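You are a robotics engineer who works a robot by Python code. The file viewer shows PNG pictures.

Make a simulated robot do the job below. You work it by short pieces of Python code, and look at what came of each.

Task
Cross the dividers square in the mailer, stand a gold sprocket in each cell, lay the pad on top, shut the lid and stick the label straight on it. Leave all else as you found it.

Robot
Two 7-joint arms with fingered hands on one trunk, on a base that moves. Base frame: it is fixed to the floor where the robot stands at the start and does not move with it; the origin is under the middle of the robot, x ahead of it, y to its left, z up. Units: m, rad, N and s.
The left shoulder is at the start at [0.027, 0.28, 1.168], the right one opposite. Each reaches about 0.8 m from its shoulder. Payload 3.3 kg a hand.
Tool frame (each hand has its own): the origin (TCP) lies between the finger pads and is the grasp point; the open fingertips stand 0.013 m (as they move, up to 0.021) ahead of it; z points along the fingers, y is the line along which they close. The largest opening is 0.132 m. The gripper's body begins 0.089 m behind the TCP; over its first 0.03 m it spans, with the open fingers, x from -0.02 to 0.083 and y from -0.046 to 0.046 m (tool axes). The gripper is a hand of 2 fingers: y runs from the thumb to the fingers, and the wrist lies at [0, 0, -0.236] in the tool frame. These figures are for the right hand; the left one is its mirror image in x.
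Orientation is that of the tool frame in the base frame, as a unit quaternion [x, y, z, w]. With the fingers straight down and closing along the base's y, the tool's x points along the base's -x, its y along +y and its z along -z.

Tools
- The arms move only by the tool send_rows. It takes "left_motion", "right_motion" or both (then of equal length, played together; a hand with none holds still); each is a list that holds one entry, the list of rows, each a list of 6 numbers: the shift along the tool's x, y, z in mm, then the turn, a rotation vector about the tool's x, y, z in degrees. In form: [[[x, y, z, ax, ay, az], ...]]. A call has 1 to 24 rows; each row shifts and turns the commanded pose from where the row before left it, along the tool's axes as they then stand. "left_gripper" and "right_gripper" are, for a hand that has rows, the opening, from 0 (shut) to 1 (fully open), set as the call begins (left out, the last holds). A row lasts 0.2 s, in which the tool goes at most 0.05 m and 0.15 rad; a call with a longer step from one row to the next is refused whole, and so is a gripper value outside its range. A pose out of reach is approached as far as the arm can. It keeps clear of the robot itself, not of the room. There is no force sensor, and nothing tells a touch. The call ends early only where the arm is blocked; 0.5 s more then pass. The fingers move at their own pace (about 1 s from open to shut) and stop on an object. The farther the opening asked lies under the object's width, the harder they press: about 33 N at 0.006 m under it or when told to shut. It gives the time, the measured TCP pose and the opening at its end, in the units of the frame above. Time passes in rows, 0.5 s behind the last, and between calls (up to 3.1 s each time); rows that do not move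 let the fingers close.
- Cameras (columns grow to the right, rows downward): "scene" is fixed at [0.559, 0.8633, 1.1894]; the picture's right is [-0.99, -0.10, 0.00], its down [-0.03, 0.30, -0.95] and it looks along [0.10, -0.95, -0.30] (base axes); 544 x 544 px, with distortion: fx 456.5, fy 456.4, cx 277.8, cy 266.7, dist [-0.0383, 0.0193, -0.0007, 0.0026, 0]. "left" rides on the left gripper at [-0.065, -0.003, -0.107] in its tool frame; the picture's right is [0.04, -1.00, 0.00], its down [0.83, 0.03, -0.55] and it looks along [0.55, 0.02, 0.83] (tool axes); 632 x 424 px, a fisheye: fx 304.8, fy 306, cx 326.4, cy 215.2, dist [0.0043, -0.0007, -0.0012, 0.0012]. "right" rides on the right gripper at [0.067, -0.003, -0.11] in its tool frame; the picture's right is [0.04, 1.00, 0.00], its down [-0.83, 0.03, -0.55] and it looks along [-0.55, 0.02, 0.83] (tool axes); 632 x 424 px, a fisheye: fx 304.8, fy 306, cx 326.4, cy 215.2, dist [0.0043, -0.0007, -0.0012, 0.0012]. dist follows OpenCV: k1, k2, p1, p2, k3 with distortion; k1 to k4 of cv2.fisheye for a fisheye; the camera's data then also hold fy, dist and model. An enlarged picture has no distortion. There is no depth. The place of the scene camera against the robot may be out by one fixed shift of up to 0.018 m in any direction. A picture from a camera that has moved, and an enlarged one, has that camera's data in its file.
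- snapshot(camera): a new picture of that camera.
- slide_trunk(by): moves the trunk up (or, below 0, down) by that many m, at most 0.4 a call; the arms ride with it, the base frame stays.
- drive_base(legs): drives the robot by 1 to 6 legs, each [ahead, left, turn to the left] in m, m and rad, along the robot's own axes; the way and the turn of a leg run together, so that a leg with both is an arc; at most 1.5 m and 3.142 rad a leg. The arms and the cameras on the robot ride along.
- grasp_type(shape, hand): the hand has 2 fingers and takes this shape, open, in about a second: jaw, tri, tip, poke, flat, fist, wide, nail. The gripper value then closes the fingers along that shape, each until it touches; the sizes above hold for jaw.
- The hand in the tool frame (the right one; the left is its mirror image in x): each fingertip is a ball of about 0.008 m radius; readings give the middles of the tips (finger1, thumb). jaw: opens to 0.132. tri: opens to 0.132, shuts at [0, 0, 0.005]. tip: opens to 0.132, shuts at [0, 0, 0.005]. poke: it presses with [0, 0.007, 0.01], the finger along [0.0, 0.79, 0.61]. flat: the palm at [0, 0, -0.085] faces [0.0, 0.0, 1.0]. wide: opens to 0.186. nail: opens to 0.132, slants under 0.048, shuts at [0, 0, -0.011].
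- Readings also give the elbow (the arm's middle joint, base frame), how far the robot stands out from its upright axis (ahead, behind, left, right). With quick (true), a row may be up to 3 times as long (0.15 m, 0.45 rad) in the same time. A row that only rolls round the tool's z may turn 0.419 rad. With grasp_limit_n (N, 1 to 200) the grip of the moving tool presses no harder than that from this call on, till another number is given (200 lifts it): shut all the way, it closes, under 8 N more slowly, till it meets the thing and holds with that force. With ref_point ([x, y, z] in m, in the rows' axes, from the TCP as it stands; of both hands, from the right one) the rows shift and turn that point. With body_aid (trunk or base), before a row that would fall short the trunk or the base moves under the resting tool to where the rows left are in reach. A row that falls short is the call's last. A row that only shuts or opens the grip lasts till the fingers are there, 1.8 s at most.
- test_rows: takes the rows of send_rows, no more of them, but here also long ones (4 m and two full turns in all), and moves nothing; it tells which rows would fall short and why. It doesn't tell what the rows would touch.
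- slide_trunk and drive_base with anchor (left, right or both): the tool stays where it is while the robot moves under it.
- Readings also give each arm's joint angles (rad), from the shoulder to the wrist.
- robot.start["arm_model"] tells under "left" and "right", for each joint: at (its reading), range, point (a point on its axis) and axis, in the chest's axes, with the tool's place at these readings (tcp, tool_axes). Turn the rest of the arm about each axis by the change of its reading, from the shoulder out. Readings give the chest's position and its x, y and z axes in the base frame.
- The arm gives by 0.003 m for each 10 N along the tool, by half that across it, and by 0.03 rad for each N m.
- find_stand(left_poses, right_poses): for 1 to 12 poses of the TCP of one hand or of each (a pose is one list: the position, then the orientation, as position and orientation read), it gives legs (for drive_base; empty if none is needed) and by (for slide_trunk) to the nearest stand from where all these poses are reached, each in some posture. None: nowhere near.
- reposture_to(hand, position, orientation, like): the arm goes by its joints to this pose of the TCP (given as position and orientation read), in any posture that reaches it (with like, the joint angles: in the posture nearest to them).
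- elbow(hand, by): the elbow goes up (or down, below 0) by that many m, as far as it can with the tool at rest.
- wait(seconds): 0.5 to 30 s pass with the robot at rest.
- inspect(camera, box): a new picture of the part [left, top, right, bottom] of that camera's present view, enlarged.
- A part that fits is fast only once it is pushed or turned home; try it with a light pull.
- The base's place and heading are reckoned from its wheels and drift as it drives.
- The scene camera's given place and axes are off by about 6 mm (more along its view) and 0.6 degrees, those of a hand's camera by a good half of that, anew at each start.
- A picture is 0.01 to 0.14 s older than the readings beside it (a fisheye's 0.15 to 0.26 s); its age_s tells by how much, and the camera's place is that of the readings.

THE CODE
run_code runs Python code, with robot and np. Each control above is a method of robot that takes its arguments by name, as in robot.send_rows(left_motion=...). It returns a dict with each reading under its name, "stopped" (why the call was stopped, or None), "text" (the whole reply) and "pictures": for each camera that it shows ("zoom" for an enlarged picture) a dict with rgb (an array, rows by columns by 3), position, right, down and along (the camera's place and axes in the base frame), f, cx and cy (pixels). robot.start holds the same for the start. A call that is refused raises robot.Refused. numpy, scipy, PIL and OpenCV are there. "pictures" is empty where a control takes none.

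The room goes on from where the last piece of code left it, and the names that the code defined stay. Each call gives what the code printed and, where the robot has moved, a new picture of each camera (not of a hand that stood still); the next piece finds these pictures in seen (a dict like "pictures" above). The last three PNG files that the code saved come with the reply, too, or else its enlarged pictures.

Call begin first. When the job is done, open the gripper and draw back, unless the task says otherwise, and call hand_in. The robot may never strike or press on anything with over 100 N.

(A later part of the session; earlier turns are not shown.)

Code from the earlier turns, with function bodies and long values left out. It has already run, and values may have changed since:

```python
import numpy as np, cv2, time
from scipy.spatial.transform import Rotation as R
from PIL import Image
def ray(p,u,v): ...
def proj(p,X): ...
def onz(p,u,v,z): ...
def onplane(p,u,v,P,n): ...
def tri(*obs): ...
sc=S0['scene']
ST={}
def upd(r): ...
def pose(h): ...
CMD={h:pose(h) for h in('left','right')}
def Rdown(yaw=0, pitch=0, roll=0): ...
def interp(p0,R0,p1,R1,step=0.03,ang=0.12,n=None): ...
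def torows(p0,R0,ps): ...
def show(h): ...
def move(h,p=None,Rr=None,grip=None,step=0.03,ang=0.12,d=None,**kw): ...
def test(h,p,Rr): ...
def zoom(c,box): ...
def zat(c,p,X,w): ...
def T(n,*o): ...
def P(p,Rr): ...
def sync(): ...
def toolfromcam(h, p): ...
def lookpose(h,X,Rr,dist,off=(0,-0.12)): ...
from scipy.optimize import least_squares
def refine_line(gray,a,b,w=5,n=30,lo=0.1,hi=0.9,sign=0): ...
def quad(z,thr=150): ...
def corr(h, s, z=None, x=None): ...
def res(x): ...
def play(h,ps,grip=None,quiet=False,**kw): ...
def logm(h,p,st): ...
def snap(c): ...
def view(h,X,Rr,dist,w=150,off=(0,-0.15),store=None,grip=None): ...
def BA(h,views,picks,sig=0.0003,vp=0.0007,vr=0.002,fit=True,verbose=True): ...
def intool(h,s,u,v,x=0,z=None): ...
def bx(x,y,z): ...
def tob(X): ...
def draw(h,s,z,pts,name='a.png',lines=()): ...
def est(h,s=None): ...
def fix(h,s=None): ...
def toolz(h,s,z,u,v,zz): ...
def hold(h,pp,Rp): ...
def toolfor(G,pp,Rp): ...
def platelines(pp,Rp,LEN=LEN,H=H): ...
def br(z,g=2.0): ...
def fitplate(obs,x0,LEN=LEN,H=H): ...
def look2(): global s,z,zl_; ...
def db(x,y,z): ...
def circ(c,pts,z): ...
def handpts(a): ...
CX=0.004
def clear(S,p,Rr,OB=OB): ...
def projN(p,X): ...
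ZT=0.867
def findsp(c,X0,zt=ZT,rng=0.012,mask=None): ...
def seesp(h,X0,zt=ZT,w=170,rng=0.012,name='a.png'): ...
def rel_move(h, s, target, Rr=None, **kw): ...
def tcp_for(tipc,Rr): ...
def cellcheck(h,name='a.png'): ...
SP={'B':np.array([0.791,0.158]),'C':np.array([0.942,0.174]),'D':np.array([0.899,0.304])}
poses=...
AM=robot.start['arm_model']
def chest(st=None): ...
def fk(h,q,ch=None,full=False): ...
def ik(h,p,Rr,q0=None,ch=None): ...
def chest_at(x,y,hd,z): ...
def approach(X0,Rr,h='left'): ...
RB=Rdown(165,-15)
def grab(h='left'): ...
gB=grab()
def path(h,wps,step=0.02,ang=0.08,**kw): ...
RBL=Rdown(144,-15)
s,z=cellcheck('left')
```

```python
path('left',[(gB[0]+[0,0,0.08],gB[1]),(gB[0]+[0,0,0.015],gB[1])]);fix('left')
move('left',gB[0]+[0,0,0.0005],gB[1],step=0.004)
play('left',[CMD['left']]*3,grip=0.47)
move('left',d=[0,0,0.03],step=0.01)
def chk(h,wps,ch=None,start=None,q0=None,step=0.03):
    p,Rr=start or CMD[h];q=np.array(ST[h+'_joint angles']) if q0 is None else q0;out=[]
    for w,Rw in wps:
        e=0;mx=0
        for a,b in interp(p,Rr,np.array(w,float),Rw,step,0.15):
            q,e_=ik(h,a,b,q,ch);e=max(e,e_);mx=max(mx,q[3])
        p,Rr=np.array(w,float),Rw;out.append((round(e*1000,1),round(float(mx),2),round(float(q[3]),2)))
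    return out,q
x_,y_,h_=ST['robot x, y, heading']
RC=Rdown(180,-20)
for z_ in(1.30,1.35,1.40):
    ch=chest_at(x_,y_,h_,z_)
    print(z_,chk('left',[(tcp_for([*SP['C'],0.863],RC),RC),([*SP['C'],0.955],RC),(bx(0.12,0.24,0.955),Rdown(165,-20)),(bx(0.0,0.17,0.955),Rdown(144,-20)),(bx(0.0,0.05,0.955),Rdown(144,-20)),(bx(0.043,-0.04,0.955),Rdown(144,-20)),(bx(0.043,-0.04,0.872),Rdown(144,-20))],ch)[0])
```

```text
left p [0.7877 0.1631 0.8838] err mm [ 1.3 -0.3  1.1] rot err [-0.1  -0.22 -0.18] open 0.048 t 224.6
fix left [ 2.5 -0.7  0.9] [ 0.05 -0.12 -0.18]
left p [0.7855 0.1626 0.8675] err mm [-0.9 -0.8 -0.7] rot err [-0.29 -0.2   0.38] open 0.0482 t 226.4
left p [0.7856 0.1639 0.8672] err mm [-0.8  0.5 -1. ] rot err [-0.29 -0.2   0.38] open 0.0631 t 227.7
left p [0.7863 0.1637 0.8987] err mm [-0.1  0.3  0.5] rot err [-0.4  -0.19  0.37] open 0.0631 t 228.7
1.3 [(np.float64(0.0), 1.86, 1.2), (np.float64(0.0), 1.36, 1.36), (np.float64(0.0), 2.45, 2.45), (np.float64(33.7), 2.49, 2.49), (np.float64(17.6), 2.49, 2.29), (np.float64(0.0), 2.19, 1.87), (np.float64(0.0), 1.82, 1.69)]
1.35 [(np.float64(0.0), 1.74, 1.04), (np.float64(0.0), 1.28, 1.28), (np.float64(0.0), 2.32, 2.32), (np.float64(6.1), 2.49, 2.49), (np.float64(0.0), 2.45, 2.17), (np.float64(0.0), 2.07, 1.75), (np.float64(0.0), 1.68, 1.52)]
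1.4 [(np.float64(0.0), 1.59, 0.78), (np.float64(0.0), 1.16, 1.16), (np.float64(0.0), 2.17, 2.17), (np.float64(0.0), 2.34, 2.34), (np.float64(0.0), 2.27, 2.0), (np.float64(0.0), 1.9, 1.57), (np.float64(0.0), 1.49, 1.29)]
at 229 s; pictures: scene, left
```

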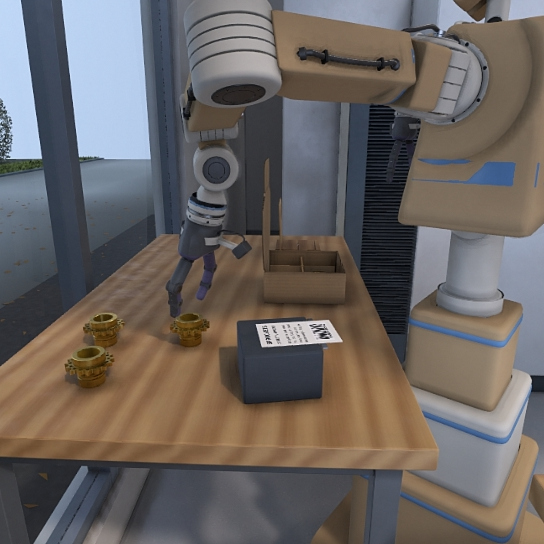

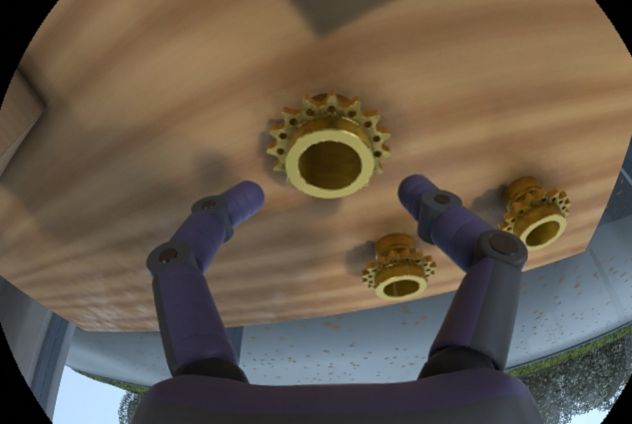

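```python
upd(robot.slide_trunk(by=0.14));sync();print(ST['chest position'])
def approach(X0,Rr,h='left',zt=0.8635):
    move(h,tcp_for([X0[0],X0[1],0.97],Rr),Rr,grip=0.55)
    move(h,tcp_for([X0[0],X0[1],0.90],Rr),Rr,step=0.02)
    X,s,im0=seesp(h,X0,rng=0.012,name=None)
    rel_move(h,s,tcp_for([X[0],X[1],0.876],Rr),grip=0.41,step=0.008)
    X,s,im1=seesp(h,X,rng=0.005,w=190,name=None)
    rel_move(h,s,tcp_for([X[0],X[1],0.869],Rr),step=0.004)
    X,s,im1=seesp(h,X,rng=0.004,w=190,name=None)
    zz=(toolfromcam(h,s)[0][2]+pose(h)[0][2])/2-toolfromcam(h,s)[0][2]
    rel_move(h,s,tcp_for([X[0],X[1],zt-zz],Rr),step=0.003)
    X,s,im2=seesp(h,X,rng=0.004,w=190,name=None)
    print('tip centre',toolfromcam(h,s)[0]+Rr.apply([0,0,0.0047]),pose(h)[0][2]+Rr.apply([0,0,0.0047])[2],'off',np.round((X-toolfromcam(h,s)[0]-Rr.apply([0,0,0.0047]))*1000,1),ST[h+'_joint angles'])
    z=zat('scene',sc,X,90)
    Image.fromarray(np.hstack([im2,cv2.resize(br(z,1.4),(632,632))])).save('a.png')
    return X,s
X,s=approach([0.789,0.164],RB)
play('left',[CMD['left']]*4,grip=0.0);print(ST['left_fingertips'])
```

```text
[0.2639, -0.0355, 1.3868]
left p [0.7862 0.1632 0.9746] err mm [-1.6 -1.1  0.1] rot err [-0.21  0.1  -0.07] open 0.0714 t 232.0
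left p [0.7875 0.163  0.9034] err mm [-0.3 -1.3 -1.1] rot err [-0.33  0.11  0.02] open 0.0714 t 233.2
sprocket [0.788  0.1624 0.867 ] score 59.0 tool [0.7883 0.1616 0.9026] rel [ -0.3   0.8 -35.6]
left p [0.7852 0.1641 0.8812] err mm [-1.2 -1.3 -1.2] rot err [-0.32  0.22  0.03] open 0.0448 t 234.7
sprocket [0.7898 0.1626 0.867 ] score 54.9 tool [0.7867 0.1648 0.8825] rel [  3.1  -2.2 -15.5]
left p [0.7899 0.162  0.8731] err mm [ 1.7 -1.6 -0.4] rot err [-0.29  0.34 -0.09] open 0.0529 t 236.0
sprocket [0.789  0.1628 0.867 ] score 56.5 tool [0.789  0.1625 0.8735] rel [ 0.   0.3 -6.5]
left p [0.7867 0.163  0.8691] err mm [-0.4 -1.2  0.9] rot err [-0.19  0.21 -0.07] open 0.0529 t 237.2
sprocket [0.7888 0.1634 0.867 ] score 56.4 tool [0.7872 0.1636 0.8687] rel [ 1.6 -0.2 -1.7]
tip centre [0.7884 0.1633 0.8641] 0.8647601486164413 off [0.4 0.1 2.9] [0.75, 1.127, -1.435, 1.644, -0.712, -0.517, 0.571]
left p [0.7866 0.163  0.8694] err mm [-0.5 -1.2  1.2] rot err [-0.29  0.34 -0.09] open 0.0417 t 239.3
[[-0.0002, 0.0294, 0.004], [-0.0012, -0.0262, 0.0031]]
at 239 s; pictures: scene, right, left, a.png
```

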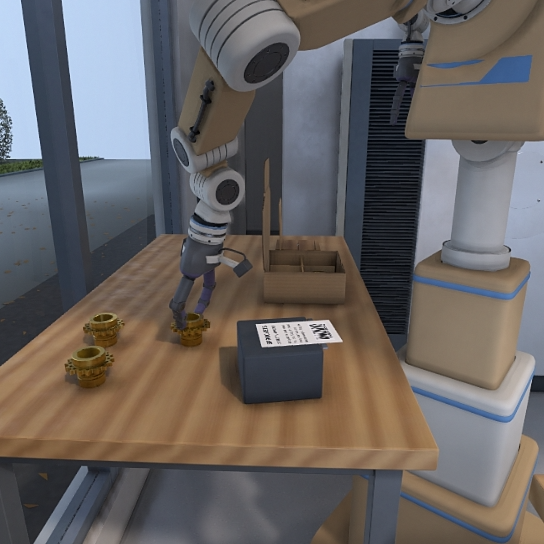

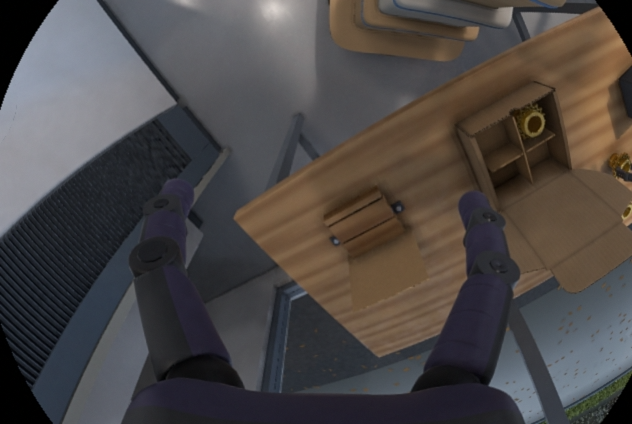

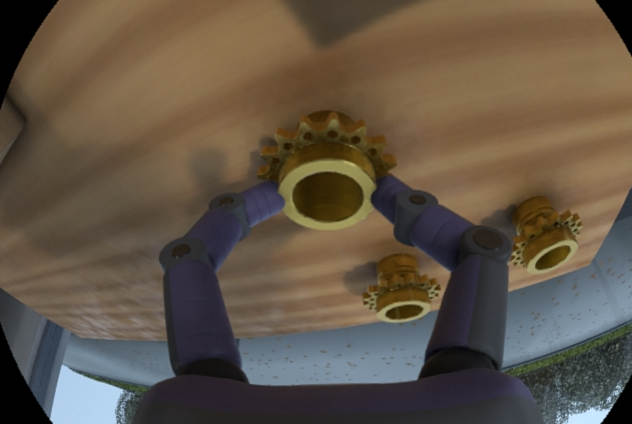

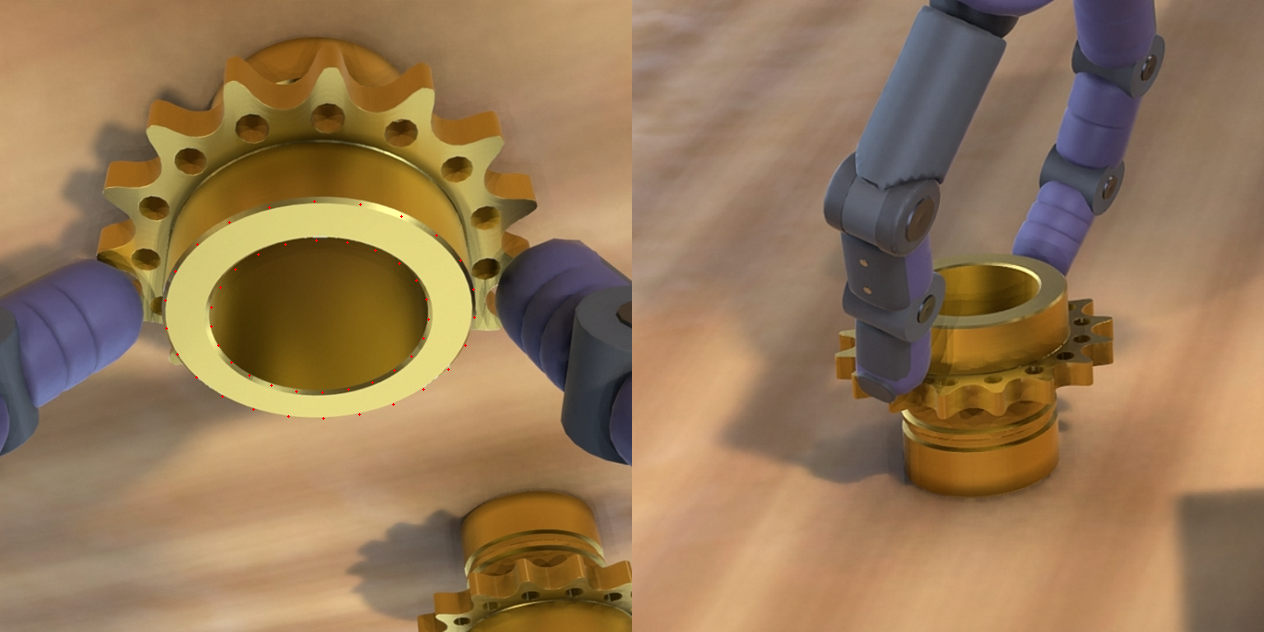

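```python
def lift(h='left'):
    upd(robot.wait(seconds=0.5));s=snap(h);g=est(h,s);z0=zoom(h,[235,100,425,290])
    move(h,d=[0,0,0.012],step=0.004);move(h,d=[0,0,0.075],step=0.012)
    upd(robot.wait(seconds=0.5));s=snap(h);z1=zoom(h,[235,100,425,290]);fix(h,s)
    Image.fromarray(np.hstack([br(z0,1.3),br(z1,1.3)])).save('b.png');return g
gB=lift();print(gB[0]);assert 0.038<ST['left_opening']<0.044
RBR=Rdown(144,-15)
path('left',[(bx(0.12,0.25,0.957),RB),(bx(-0.01,0.19,0.957),RBL),(bx(-0.005,0.05,0.957),RBL),(bx(0.025,-0.03,0.957),RBL)])
s,z=cellcheck('left')
```

```text
left p [0.7862 0.1648 0.8792] err mm [-0.9  0.6 -1. ] rot err [-0.29  0.34 -0.09] open 0.0417 t 240.9
left p [0.7881 0.1629 0.955 ] err mm [ 1.  -1.3 -0.2] rot err [-0.29  0.34 -0.09] open 0.0417 t 243.3
fix left [ 0.4 -1.3  0.2] [-0.25  0.34 -0.01]
[0.7868 0.1633 0.8691]
left p [ 0.6328 -0.1619  0.9546] err mm [ 0.6  1.5 -2.4] rot err [ 0.36 -0.24 -0.25] open 0.0417 t 250.6
tool in box frame [ 0.0251 -0.0292  0.9536] [ 0.0258 -0.0284  0.9544]
at 251 s; pictures: scene, left, b.png, a.png
```

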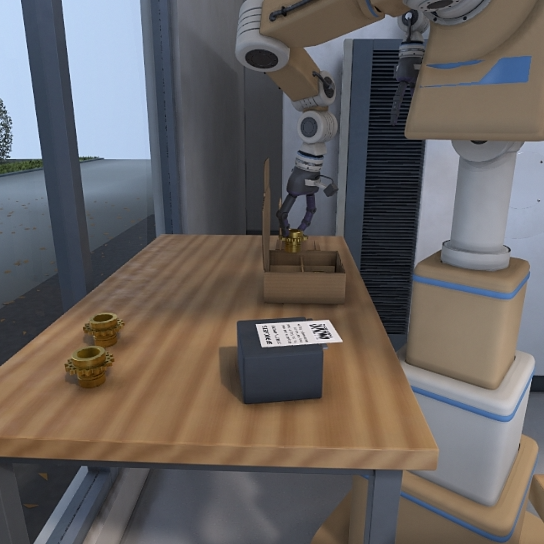

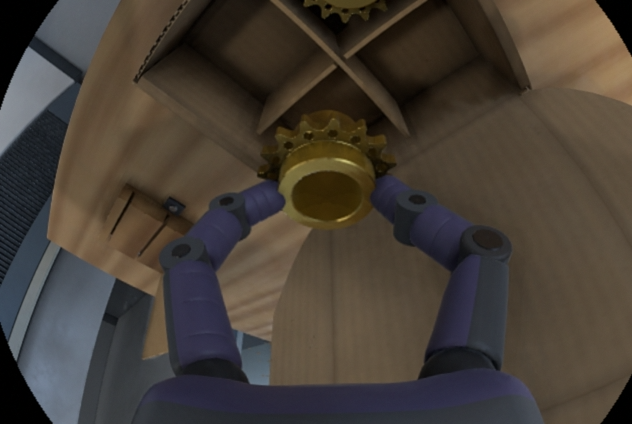

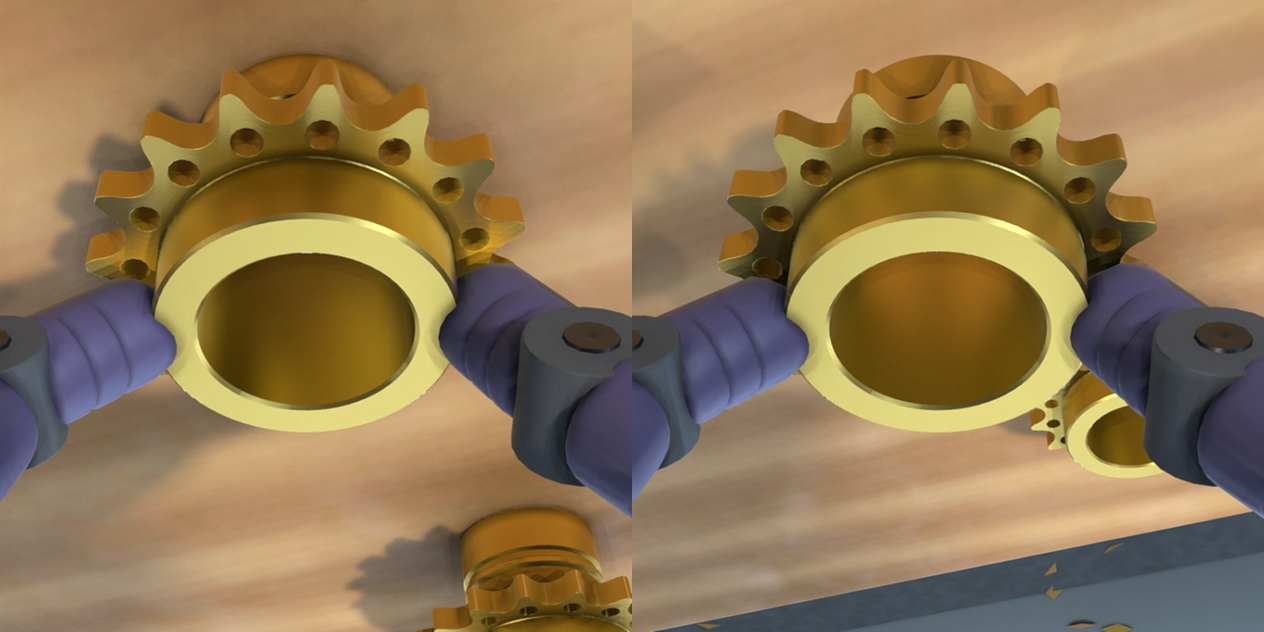

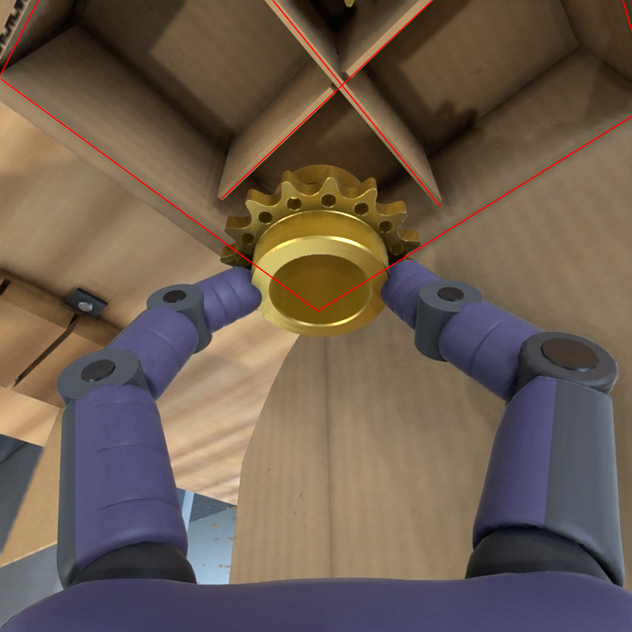

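```python
def best(sx,sy,pit,drop=0.002):
    S_=handpts(0.0325);out=[]
    for yaw in range(125,156,5):
        Rr=Rdown(yaw,pit)
        for ox in(0.038,0.039,0.040):
            for oy in(0.038,0.04,0.042):
                c=np.array([CX+sx*ox,sy*oy,0.867+drop]);o=clear(S_,c-Rr.apply([0,0,0.0047]),Rr)
                out.append((round(min(o.values())*1000,1),yaw,ox,oy,{k:round(float(v)*1000,1) for k,v in o.items() if v<0.003}))
    out.sort(key=lambda a:-a[0])
    for o in out[:3]:print(o)
    return out[0]
b=best(1,-1,-15)
def over(cx,cy,Rr,zt=0.90,h='left'):
    move(h,tcp_for(bx(cx,cy,0.95),Rr),Rr,step=0.012)
    move(h,tcp_for(bx(cx,cy,zt),Rr),Rr,step=0.01)
    upd(robot.wait(seconds=0.5));s=snap(h);t,Rt=toolfromcam(h,s);tc=t+Rt.apply([0,0,0.0047])
    X,s,im=seesp(h,tc,zt=tc[2]+0.003,rng=0.004,w=190,name=None);print('sprocket in box',tob(X),'want',cx,cy)
    return X,cellcheck(h)
X,(s,z)=over(CX+b[2],-b[3],Rdown(b[1]+4,-15))
```

```text
(np.float64(-1.6), 140, 0.038, 0.038, {'lid': -1.0, 'R': -1.6, 'd1': -1.5, 'd2': -0.5})
(np.float64(-1.6), 140, 0.039, 0.038, {'lid': -1.1, 'R': -1.6, 'd1': -0.8, 'd2': -0.5})
(np.float64(-1.6), 140, 0.04, 0.038, {'lid': -1.4, 'R': -1.6, 'd1': -1.2, 'd2': -0.5})
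left p [ 0.6478 -0.1677  0.9517] err mm [-1.   1.8 -2.8] rot err [ 0.31 -0.36 -0.15] open 0.0417 t 251.8
left p [ 0.6498 -0.1663  0.902 ] err mm [ 1.   3.2 -2.5] rot err [ 0.29 -0.1  -0.26] open 0.0417 t 253.3
sprocket [ 0.6484 -0.1704  0.8995] score 36.1 tool [ 0.6497 -0.1687  0.9011] rel [-1.3 -1.7 -1.5]
sprocket in box [ 0.0406 -0.0381  0.8995] want 0.041999999999999996 -0.038
tool in box frame [ 0.042  -0.0365  0.9011] [ 0.0423 -0.0339  0.9021]
at 255 s; pictures: scene, left, a.png
```

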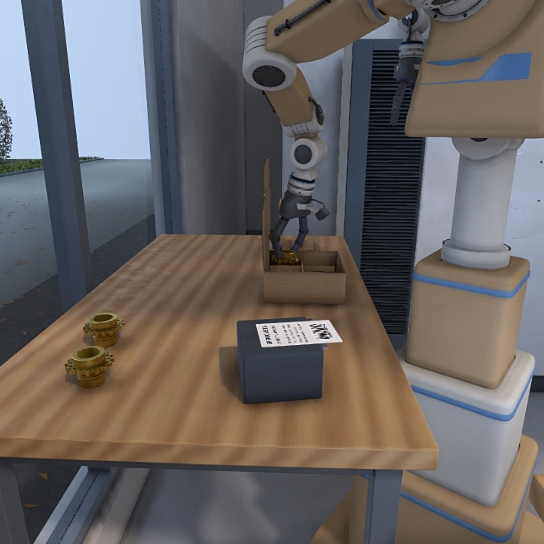

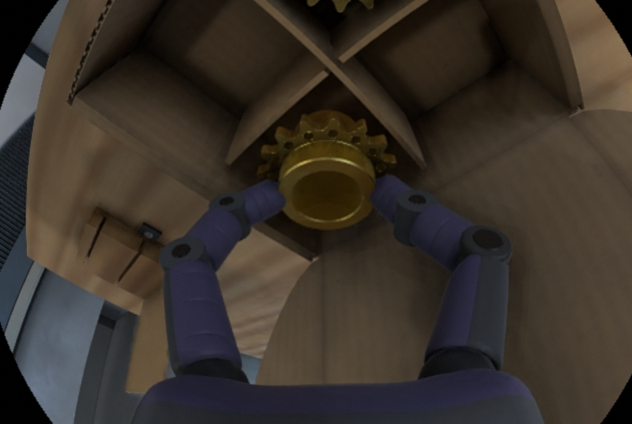

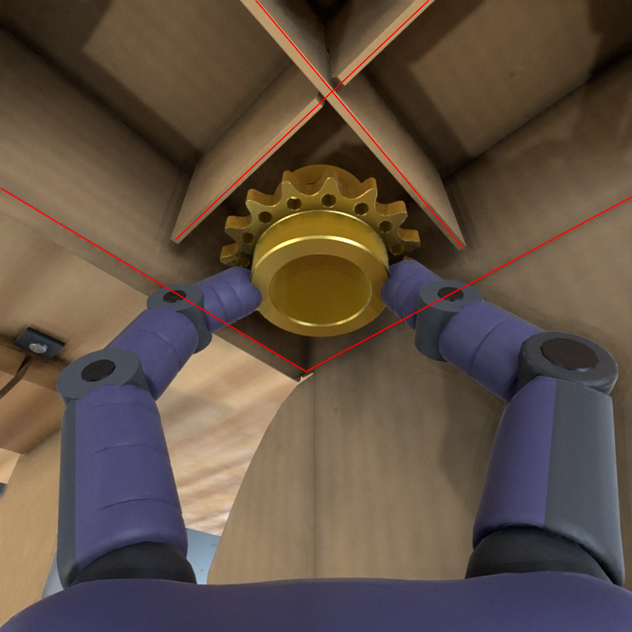

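```python
def setdown(g,dx,dy,s,h='left'):
    t=(toolfromcam(h,s)[0]+pose(h)[0])/2
    move(h,d=db(dx,dy,-0.005),step=0.003)
    move(h,d=[0,0,g[0][2]+0.0042-(t[2]-0.005)],step=0.004)
    s1,z1=cellcheck(h,'b.png')
    play(h,[CMD[h]]*3,grip=0.378);print(ST[h+'_fingertips'])
    return cellcheck(h)
s,z=setdown(gB,0.0015,-0.0015,s)
```

```text
left p [ 0.6491 -0.1703  0.8971] err mm [-1.3  0.6 -2.4] rot err [ 0.22 -0.32 -0.27] open 0.0417 t 255.4
left p [ 0.65   -0.1692  0.8733] err mm [-0.4  1.7 -3. ] rot err [ 0.34 -0.25 -0.14] open 0.0415 t 257.1
tool in box frame [ 0.0432 -0.0376  0.8733] [ 0.0421 -0.0371  0.8733]
left p [ 0.6505 -0.1697  0.8746] err mm [ 0.1  1.2 -1.7] rot err [ 0.27 -0.2  -0.37] open 0.0475 t 258.7
[[-0.0003, 0.0322, 0.0048], [-0.0006, -0.0307, 0.0038]]
tool in box frame [ 0.0436 -0.038   0.8737] [ 0.0432 -0.038   0.8744]
at 259 s; pictures: scene, left, b.png, a.png
```

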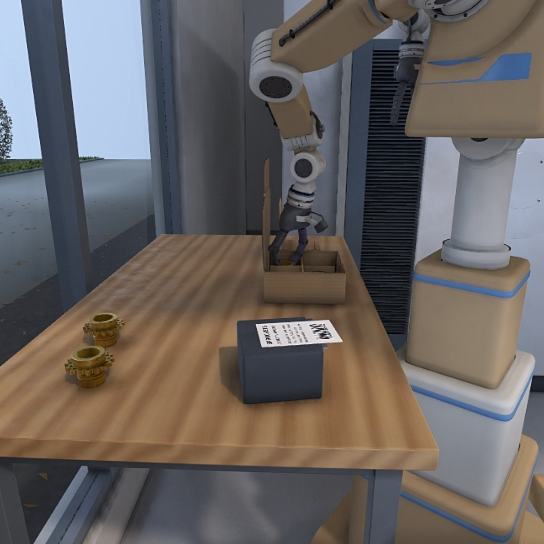

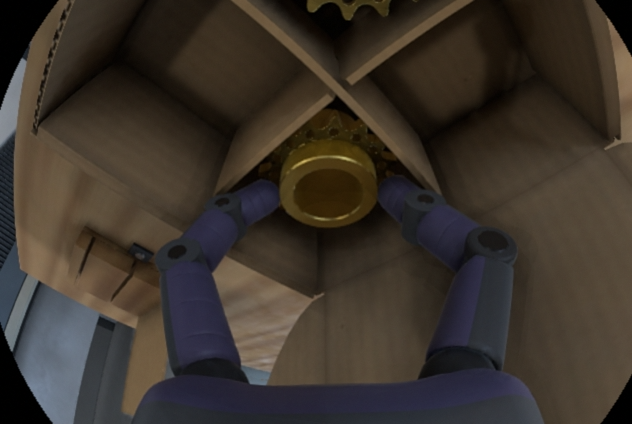

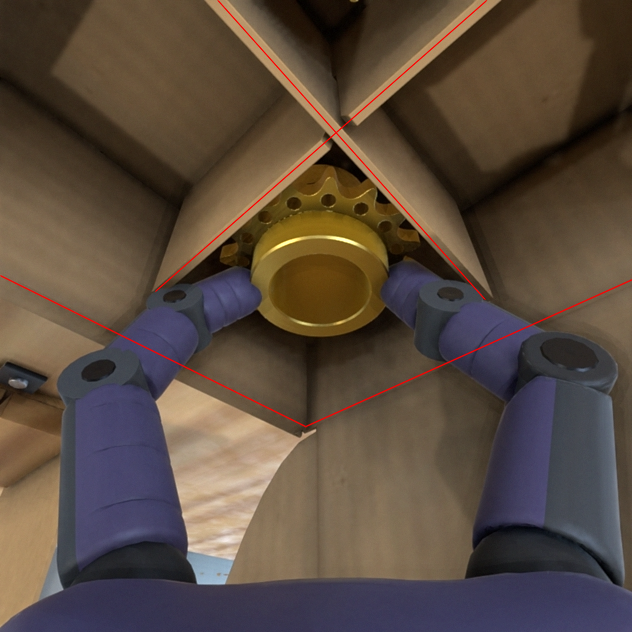

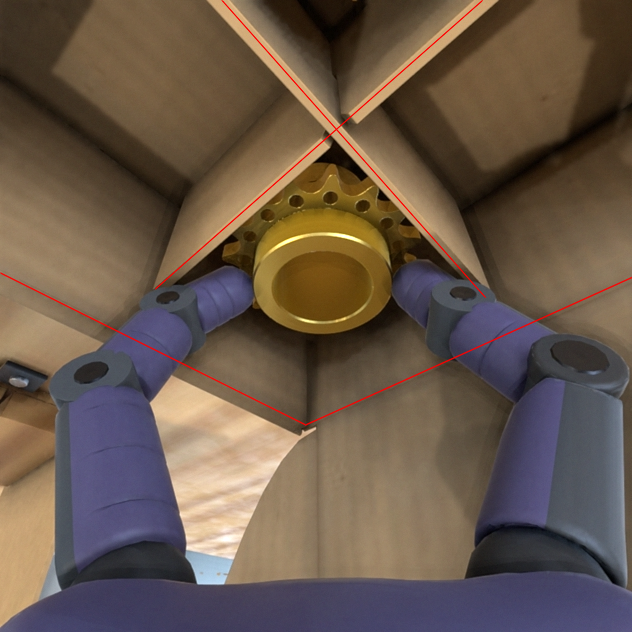

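```python
move('left',d=[0,0,0.012],step=0.003)
move('left',d=db(-0.005,0.005,0.03),step=0.008)
move('left',bx(0.0,0.02,0.96))
s,z=cellcheck('left','b.png')
RD=Rdown(175,-15)
path('left',[(bx(-0.01,0.19,0.96),RBL),(bx(0.12,0.25,0.96),RB),([0.86,0.19,0.97],RD)],step=0.035,ang=0.12)
X,s=approach(SP['C'],RD)
play('left',[CMD['left']]*4,grip=0.0);print(ST['left_fingertips'])
```

```text
left p [ 0.6503 -0.1705  0.8851] err mm [-0.1  0.4 -3.2] rot err [ 0.23 -0.2  -0.12] open 0.0495 t 260.5
left p [ 0.6467 -0.1648  0.9165] err mm [ 1.7  1.4 -1.8] rot err [ 0.32  0.01 -0.26] open 0.0495 t 261.7
left p [ 0.6051 -0.1148  0.9598] err mm [ 1.3  0.4 -0.2] rot err [ 0.21  0.04 -0.27] open 0.0495 t 262.6
tool in box frame [0.0016 0.0195 0.9588] [0.0012 0.0201 0.9594]
left p [0.8557 0.193  0.9713] err mm [-4.3  3.   1.3] rot err [ 0.31 -0.29 -0.11] open 0.0495 t 267.3
left p [0.9398 0.1864 0.9725] err mm [-0.2  4.4 -2. ] rot err [ 0.18 -0.4  -0.01] open 0.0718 t 268.3
left p [0.9402 0.1852 0.9035] err mm [ 0.2  3.2 -1. ] rot err [ 0.31 -0.29 -0.11] open 0.0718 t 269.6
sprocket [0.9364 0.1817 0.867 ] score 59.5 tool [0.9409 0.1847 0.9026] rel [ -4.4  -3.  -35.6]
left p [0.9339 0.1822 0.8812] err mm [-0.5  3.1 -1.2] rot err [ 0.32 -0.07 -0.1 ] open 0.0452 t 271.1
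sprocket [0.937  0.1831 0.867 ] score 55.2 tool [0.9352 0.1823 0.8809] rel [  1.8   0.8 -13.9]
left p [0.9354 0.1828 0.8743] err mm [ 0.5  2.8 -0.8] rot err [ 0.31 -0.29 -0.11] open 0.0546 t 272.5
sprocket [0.9376 0.1831 0.867 ] score 54.5 tool [0.9364 0.1823 0.8741] rel [ 1.3  0.8 -7.1]
left p [0.9353 0.1846 0.8676] err mm [ 0.3  3.6 -1. ] rot err [ 0.2  -0.17 -0.12] open 0.0547 t 273.8
sprocket [0.9358 0.1825 0.867 ] score 52.6 tool [0.9353 0.1844 0.8668] rel [ 0.5 -1.9  0.2]
tip centre [0.9365 0.1843 0.8622] 0.8630601486164414 off [-0.7 -1.8  4.8] [1.201, 0.761, -2.108, 0.791, -0.585, 0.129, 0.752]
left p [0.9345 0.1856 0.8679] err mm [-0.5  4.6 -0.7] rot err [ 0.2  -0.17 -0.12] open 0.0472 t 276.1
[[0.0004, 0.0344, 0.0055], [0.0006, -0.0293, 0.0048]]
at 276 s; pictures: scene, left, b.png, a.png
```

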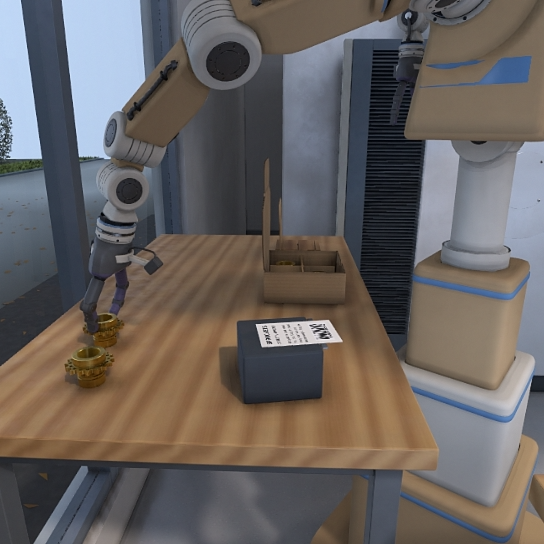

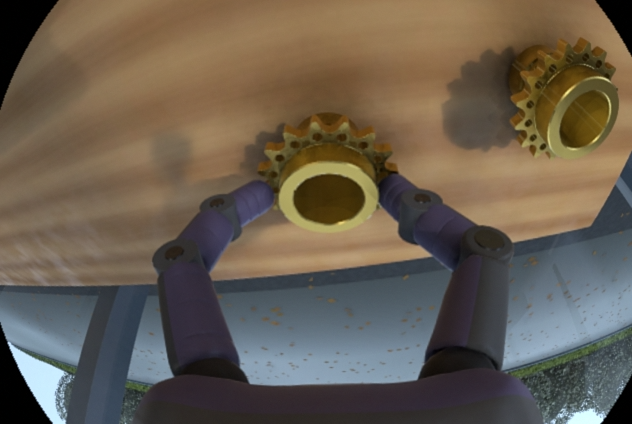

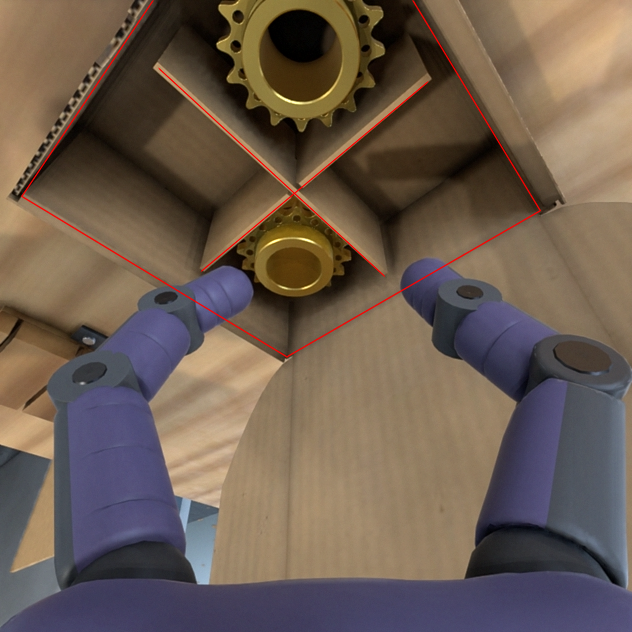

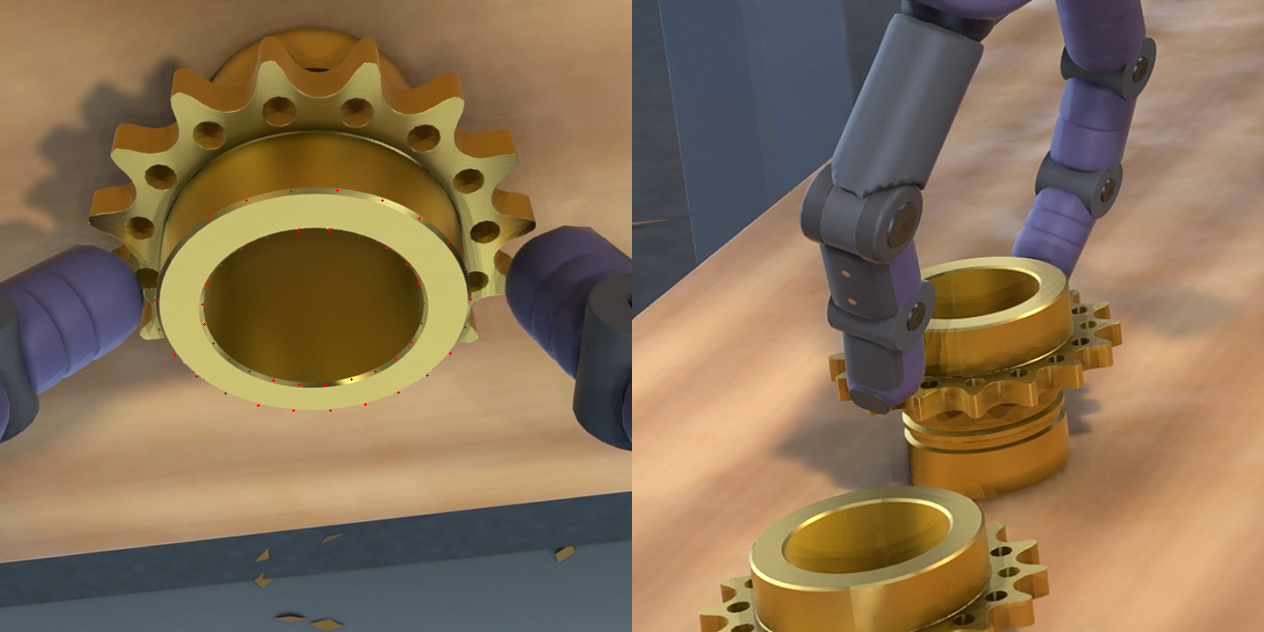

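```python
play('left',[CMD['left']]*3,grip=0.42)
move('left',d=[0,-0.001,0.002])
X,s,im=seesp('left',X,rng=0.004,w=190,name=None)
print('tip centre',toolfromcam('left',s)[0]+RD.apply([0,0,0.0047]),pose('left')[0])
play('left',[CMD['left']]*4,grip=0.0);print(ST['left_fingertips'])
if 0.038<ST['left_opening']<0.044: gC=lift();print(gC[0])
```

```text
left p [0.9344 0.1852 0.8675] err mm [-0.6  4.2 -1.1] rot err [ 0.2  -0.17 -0.12] open 0.0561 t 277.7
left p [0.9347 0.1832 0.8687] err mm [-0.3  3.2 -1.9] rot err [ 0.2  -0.29 -0.12] open 0.0561 t 278.2
sprocket [0.9372 0.1831 0.867 ] score 53.5 tool [0.9366 0.182  0.8687] rel [ 0.6  1.1 -1.7]
tip centre [0.9378 0.1819 0.8641] [0.9348 0.1832 0.8687]
left p [0.9347 0.1834 0.869 ] err mm [-0.3  3.4 -1.6] rot err [ 0.2  -0.17 -0.12] open 0.0469 t 280.3
[[-0.0002, 0.0329, 0.0056], [0.0004, -0.0319, 0.0049]]
at 280 s; pictures: scene, 473_zoom.png
```

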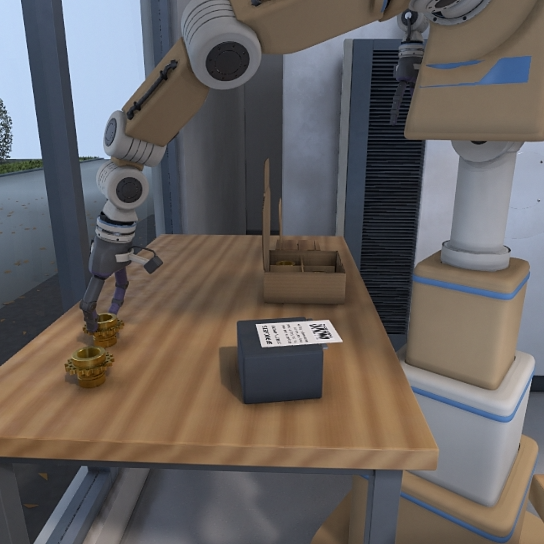

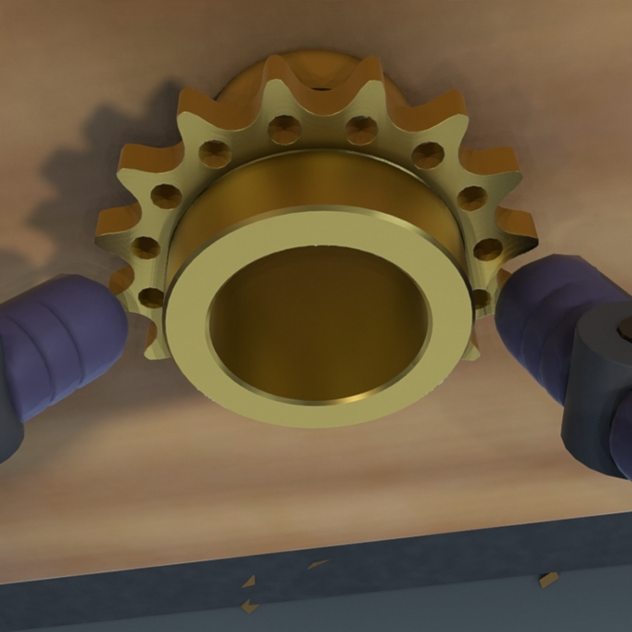

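```python
z0=zoom('left',[235,100,425,290])
play('left',[CMD['left']]*3,grip=0.41)
move('left',d=[0,0,0.0016])
X,s,im=seesp('left',X,rng=0.004,w=190,name=None)
print('tip centre',toolfromcam('left',s)[0]+RD.apply([0,0,0.0047]),pose('left')[0])
play('left',[CMD['left']]*4,grip=0.0);print(ST['left_fingertips'])
z1=zoom('left',[235,100,425,290]);Image.fromarray(np.hstack([br(z0,1.3),br(z1,1.3)])).save('a.png')
if 0.038<ST['left_opening']<0.044: gC=lift();print(gC[0])
```

```text
left p [0.9346 0.1831 0.8688] err mm [-0.4  3.1 -1.8] rot err [ 0.2  -0.17 -0.12] open 0.0548 t 281.7
left p [0.9344 0.1827 0.8715] err mm [-0.6  2.7 -0.7] rot err [ 0.3  -0.29  0.01] open 0.0548 t 282.4
sprocket [0.936  0.1855 0.867 ] score 53.6 tool [0.9347 0.1838 0.8701] rel [ 1.3  1.7 -3.1]
tip centre [0.9359 0.1837 0.8655] [0.9346 0.1827 0.8716]
left p [0.9346 0.1828 0.8719] err mm [-0.4  2.8 -0.3] rot err [ 0.3  -0.29  0.01] open 0.0401 t 285.2
[[0.0007, 0.0271, 0.0046], [-0.0001, -0.0282, 0.004]]
left p [0.9338 0.1831 0.8836] err mm [-1.2  3.1 -0.6] rot err [ 0.3  -0.18  0.01] open 0.0401 t 286.6
left p [0.9333 0.1829 0.9595] err mm [-1.7  2.9  0.3] rot err [ 0.19 -0.17 -0.01] open 0.0401 t 288.5
fix left [-0.9  2.9 -0.1] [ 0.24 -0.23 -0.06]
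[0.9347 0.1834 0.8713]
at 289 s; pictures: scene, left, a.png, b.png
```

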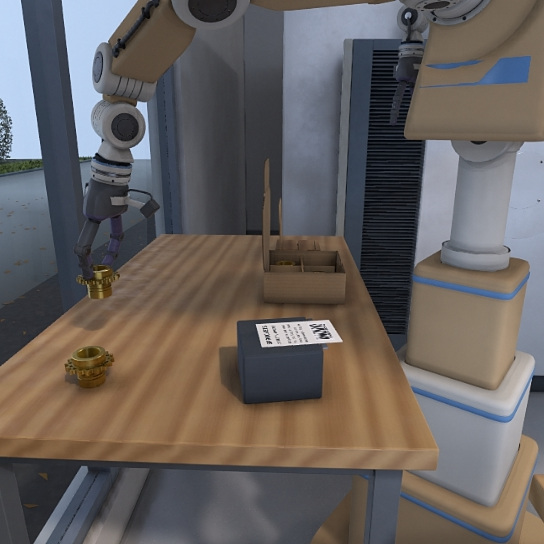

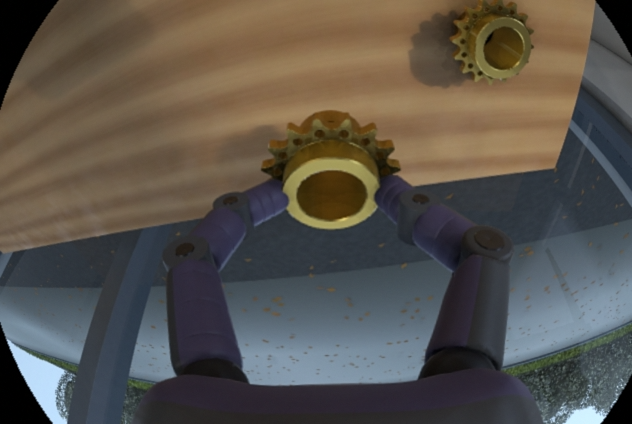

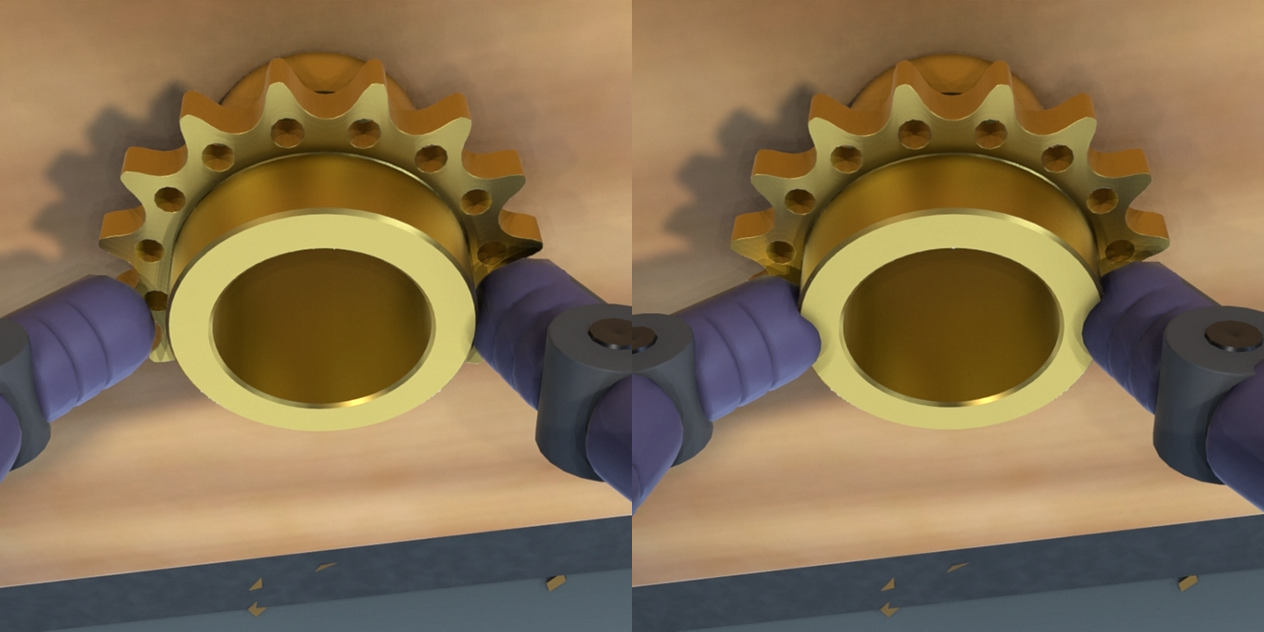

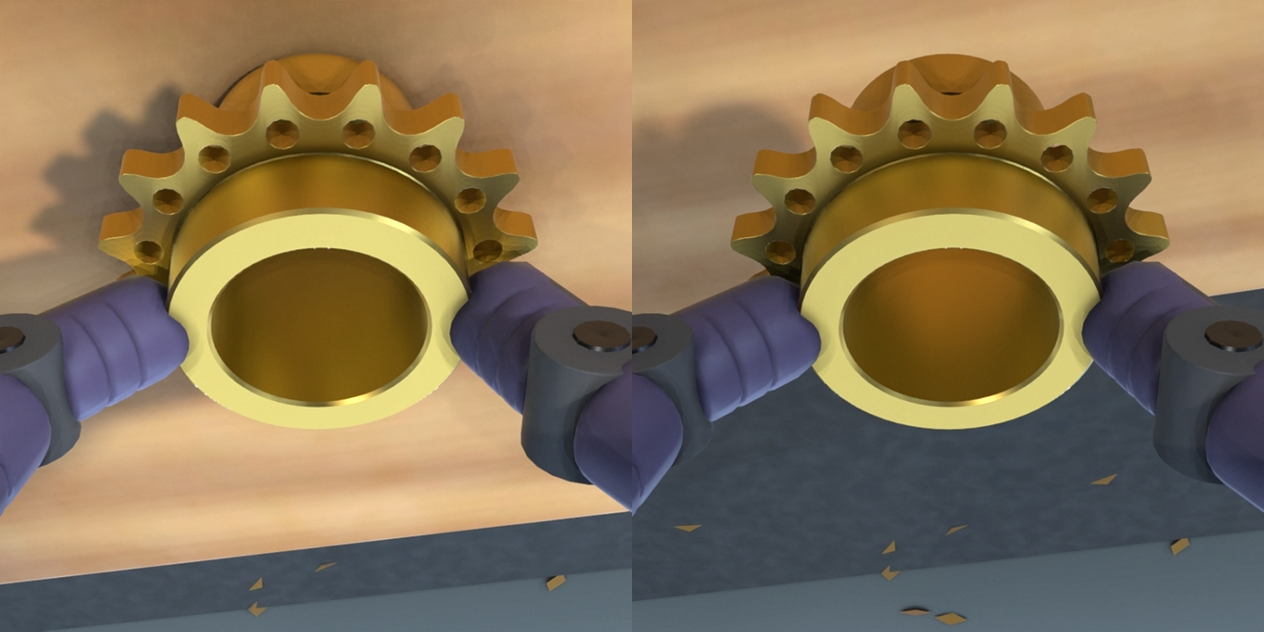

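```python
b=best(1,1,-15)
Rb_=Rdown(b[1]+4,-15)
path('left',[(bx(0.12,0.25,0.958),RB),(bx(-0.01,0.19,0.958),Rb_),(bx(-0.005,0.06,0.958),Rb_)])
X,(s,z)=over(CX+max(b[2],0.039),max(b[3],0.039),Rb_)
```

```text
(np.float64(-2.2), 135, 0.04, 0.038, {'back': 0.8, 'lid': -2.2, 'L': 1.1, 'd1': -2.0, 'd2': -0.4})
(np.float64(-2.2), 135, 0.04, 0.04, {'back': 0.8, 'lid': -2.2, 'L': -0.9, 'd1': -2.0, 'd2': 1.2})
(np.float64(-2.4), 140, 0.038, 0.038, {'lid': -1.0, 'L': -1.0, 'd1': -1.5, 'd2': -2.4})
left p [ 0.5976 -0.0771  0.9548] err mm [ 1.6 -1.4 -3.2] rot err [ 0.38 -0.18  0.12] open 0.0401 t 295.8
left p [ 0.6465 -0.0944  0.9509] err mm [ 1.  -2.  -3.6] rot err [ 0.27 -0.14  0.11] open 0.0401 t 297.2
left p [ 0.6466 -0.0938  0.9024] err mm [ 1.1 -1.4 -2.1] rot err [ 0.27 -0.14  0.11] open 0.0401 t 298.6
sprocket [ 0.6456 -0.0933  0.8996] score 33.9 tool [ 0.6461 -0.0939  0.9012] rel [-0.5  0.6 -1.6]
sprocket in box [0.0432 0.039  0.8996] want 0.044 0.039
tool in box frame [0.0437 0.0383 0.9012] [0.0443 0.0386 0.9026]
at 300 s; pictures: scene, left, a.png
```

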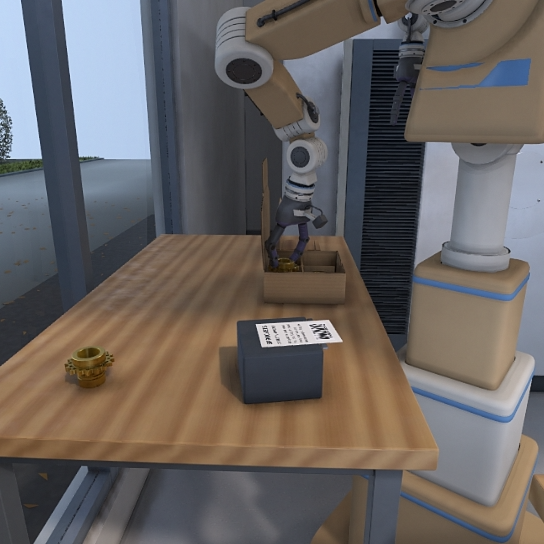

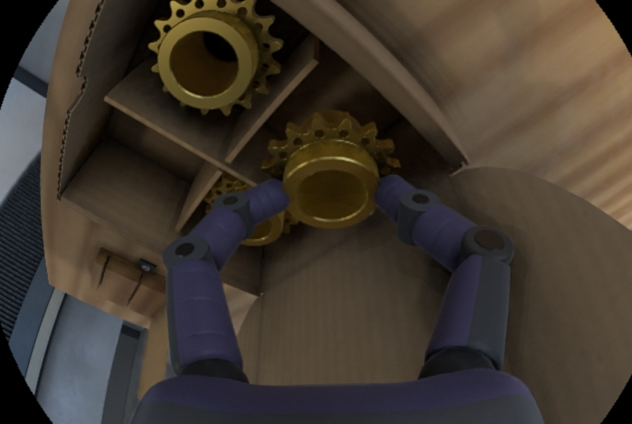

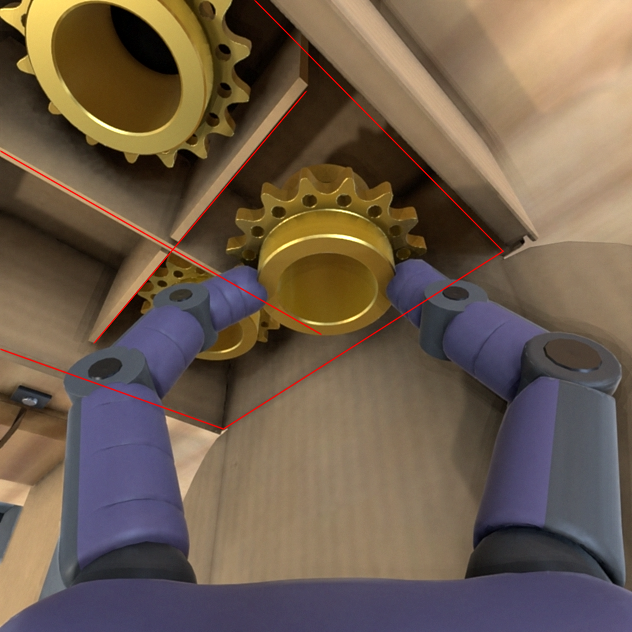

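```python
s,z=setdown(([0,0,0.8703],),-0.001,0.0,s)
```

```text
left p [ 0.6463 -0.0927  0.896 ] err mm [ 1.8 -0.2 -3.5] rot err [ 0.39 -0.18  0.01] open 0.0399 t 300.8
left p [ 0.6456 -0.0937  0.8756] err mm [ 1.1 -1.2 -1.5] rot err [ 0.38 -0.18  0.12] open 0.0399 t 302.3
tool in box frame [0.0441 0.0371 0.8744] [0.0431 0.0385 0.8758]
left p [ 0.6457 -0.094   0.8754] err mm [ 1.2 -1.5 -1.7] rot err [ 0.43 -0.07  0.02] open 0.049 t 304.5
[[0.0001, 0.0312, 0.0046], [-0.0003, -0.0329, 0.0028]]
tool in box frame [0.0444 0.0369 0.8741] [0.0434 0.0383 0.8754]
at 305 s; pictures: scene, left, b.png, a.png
```

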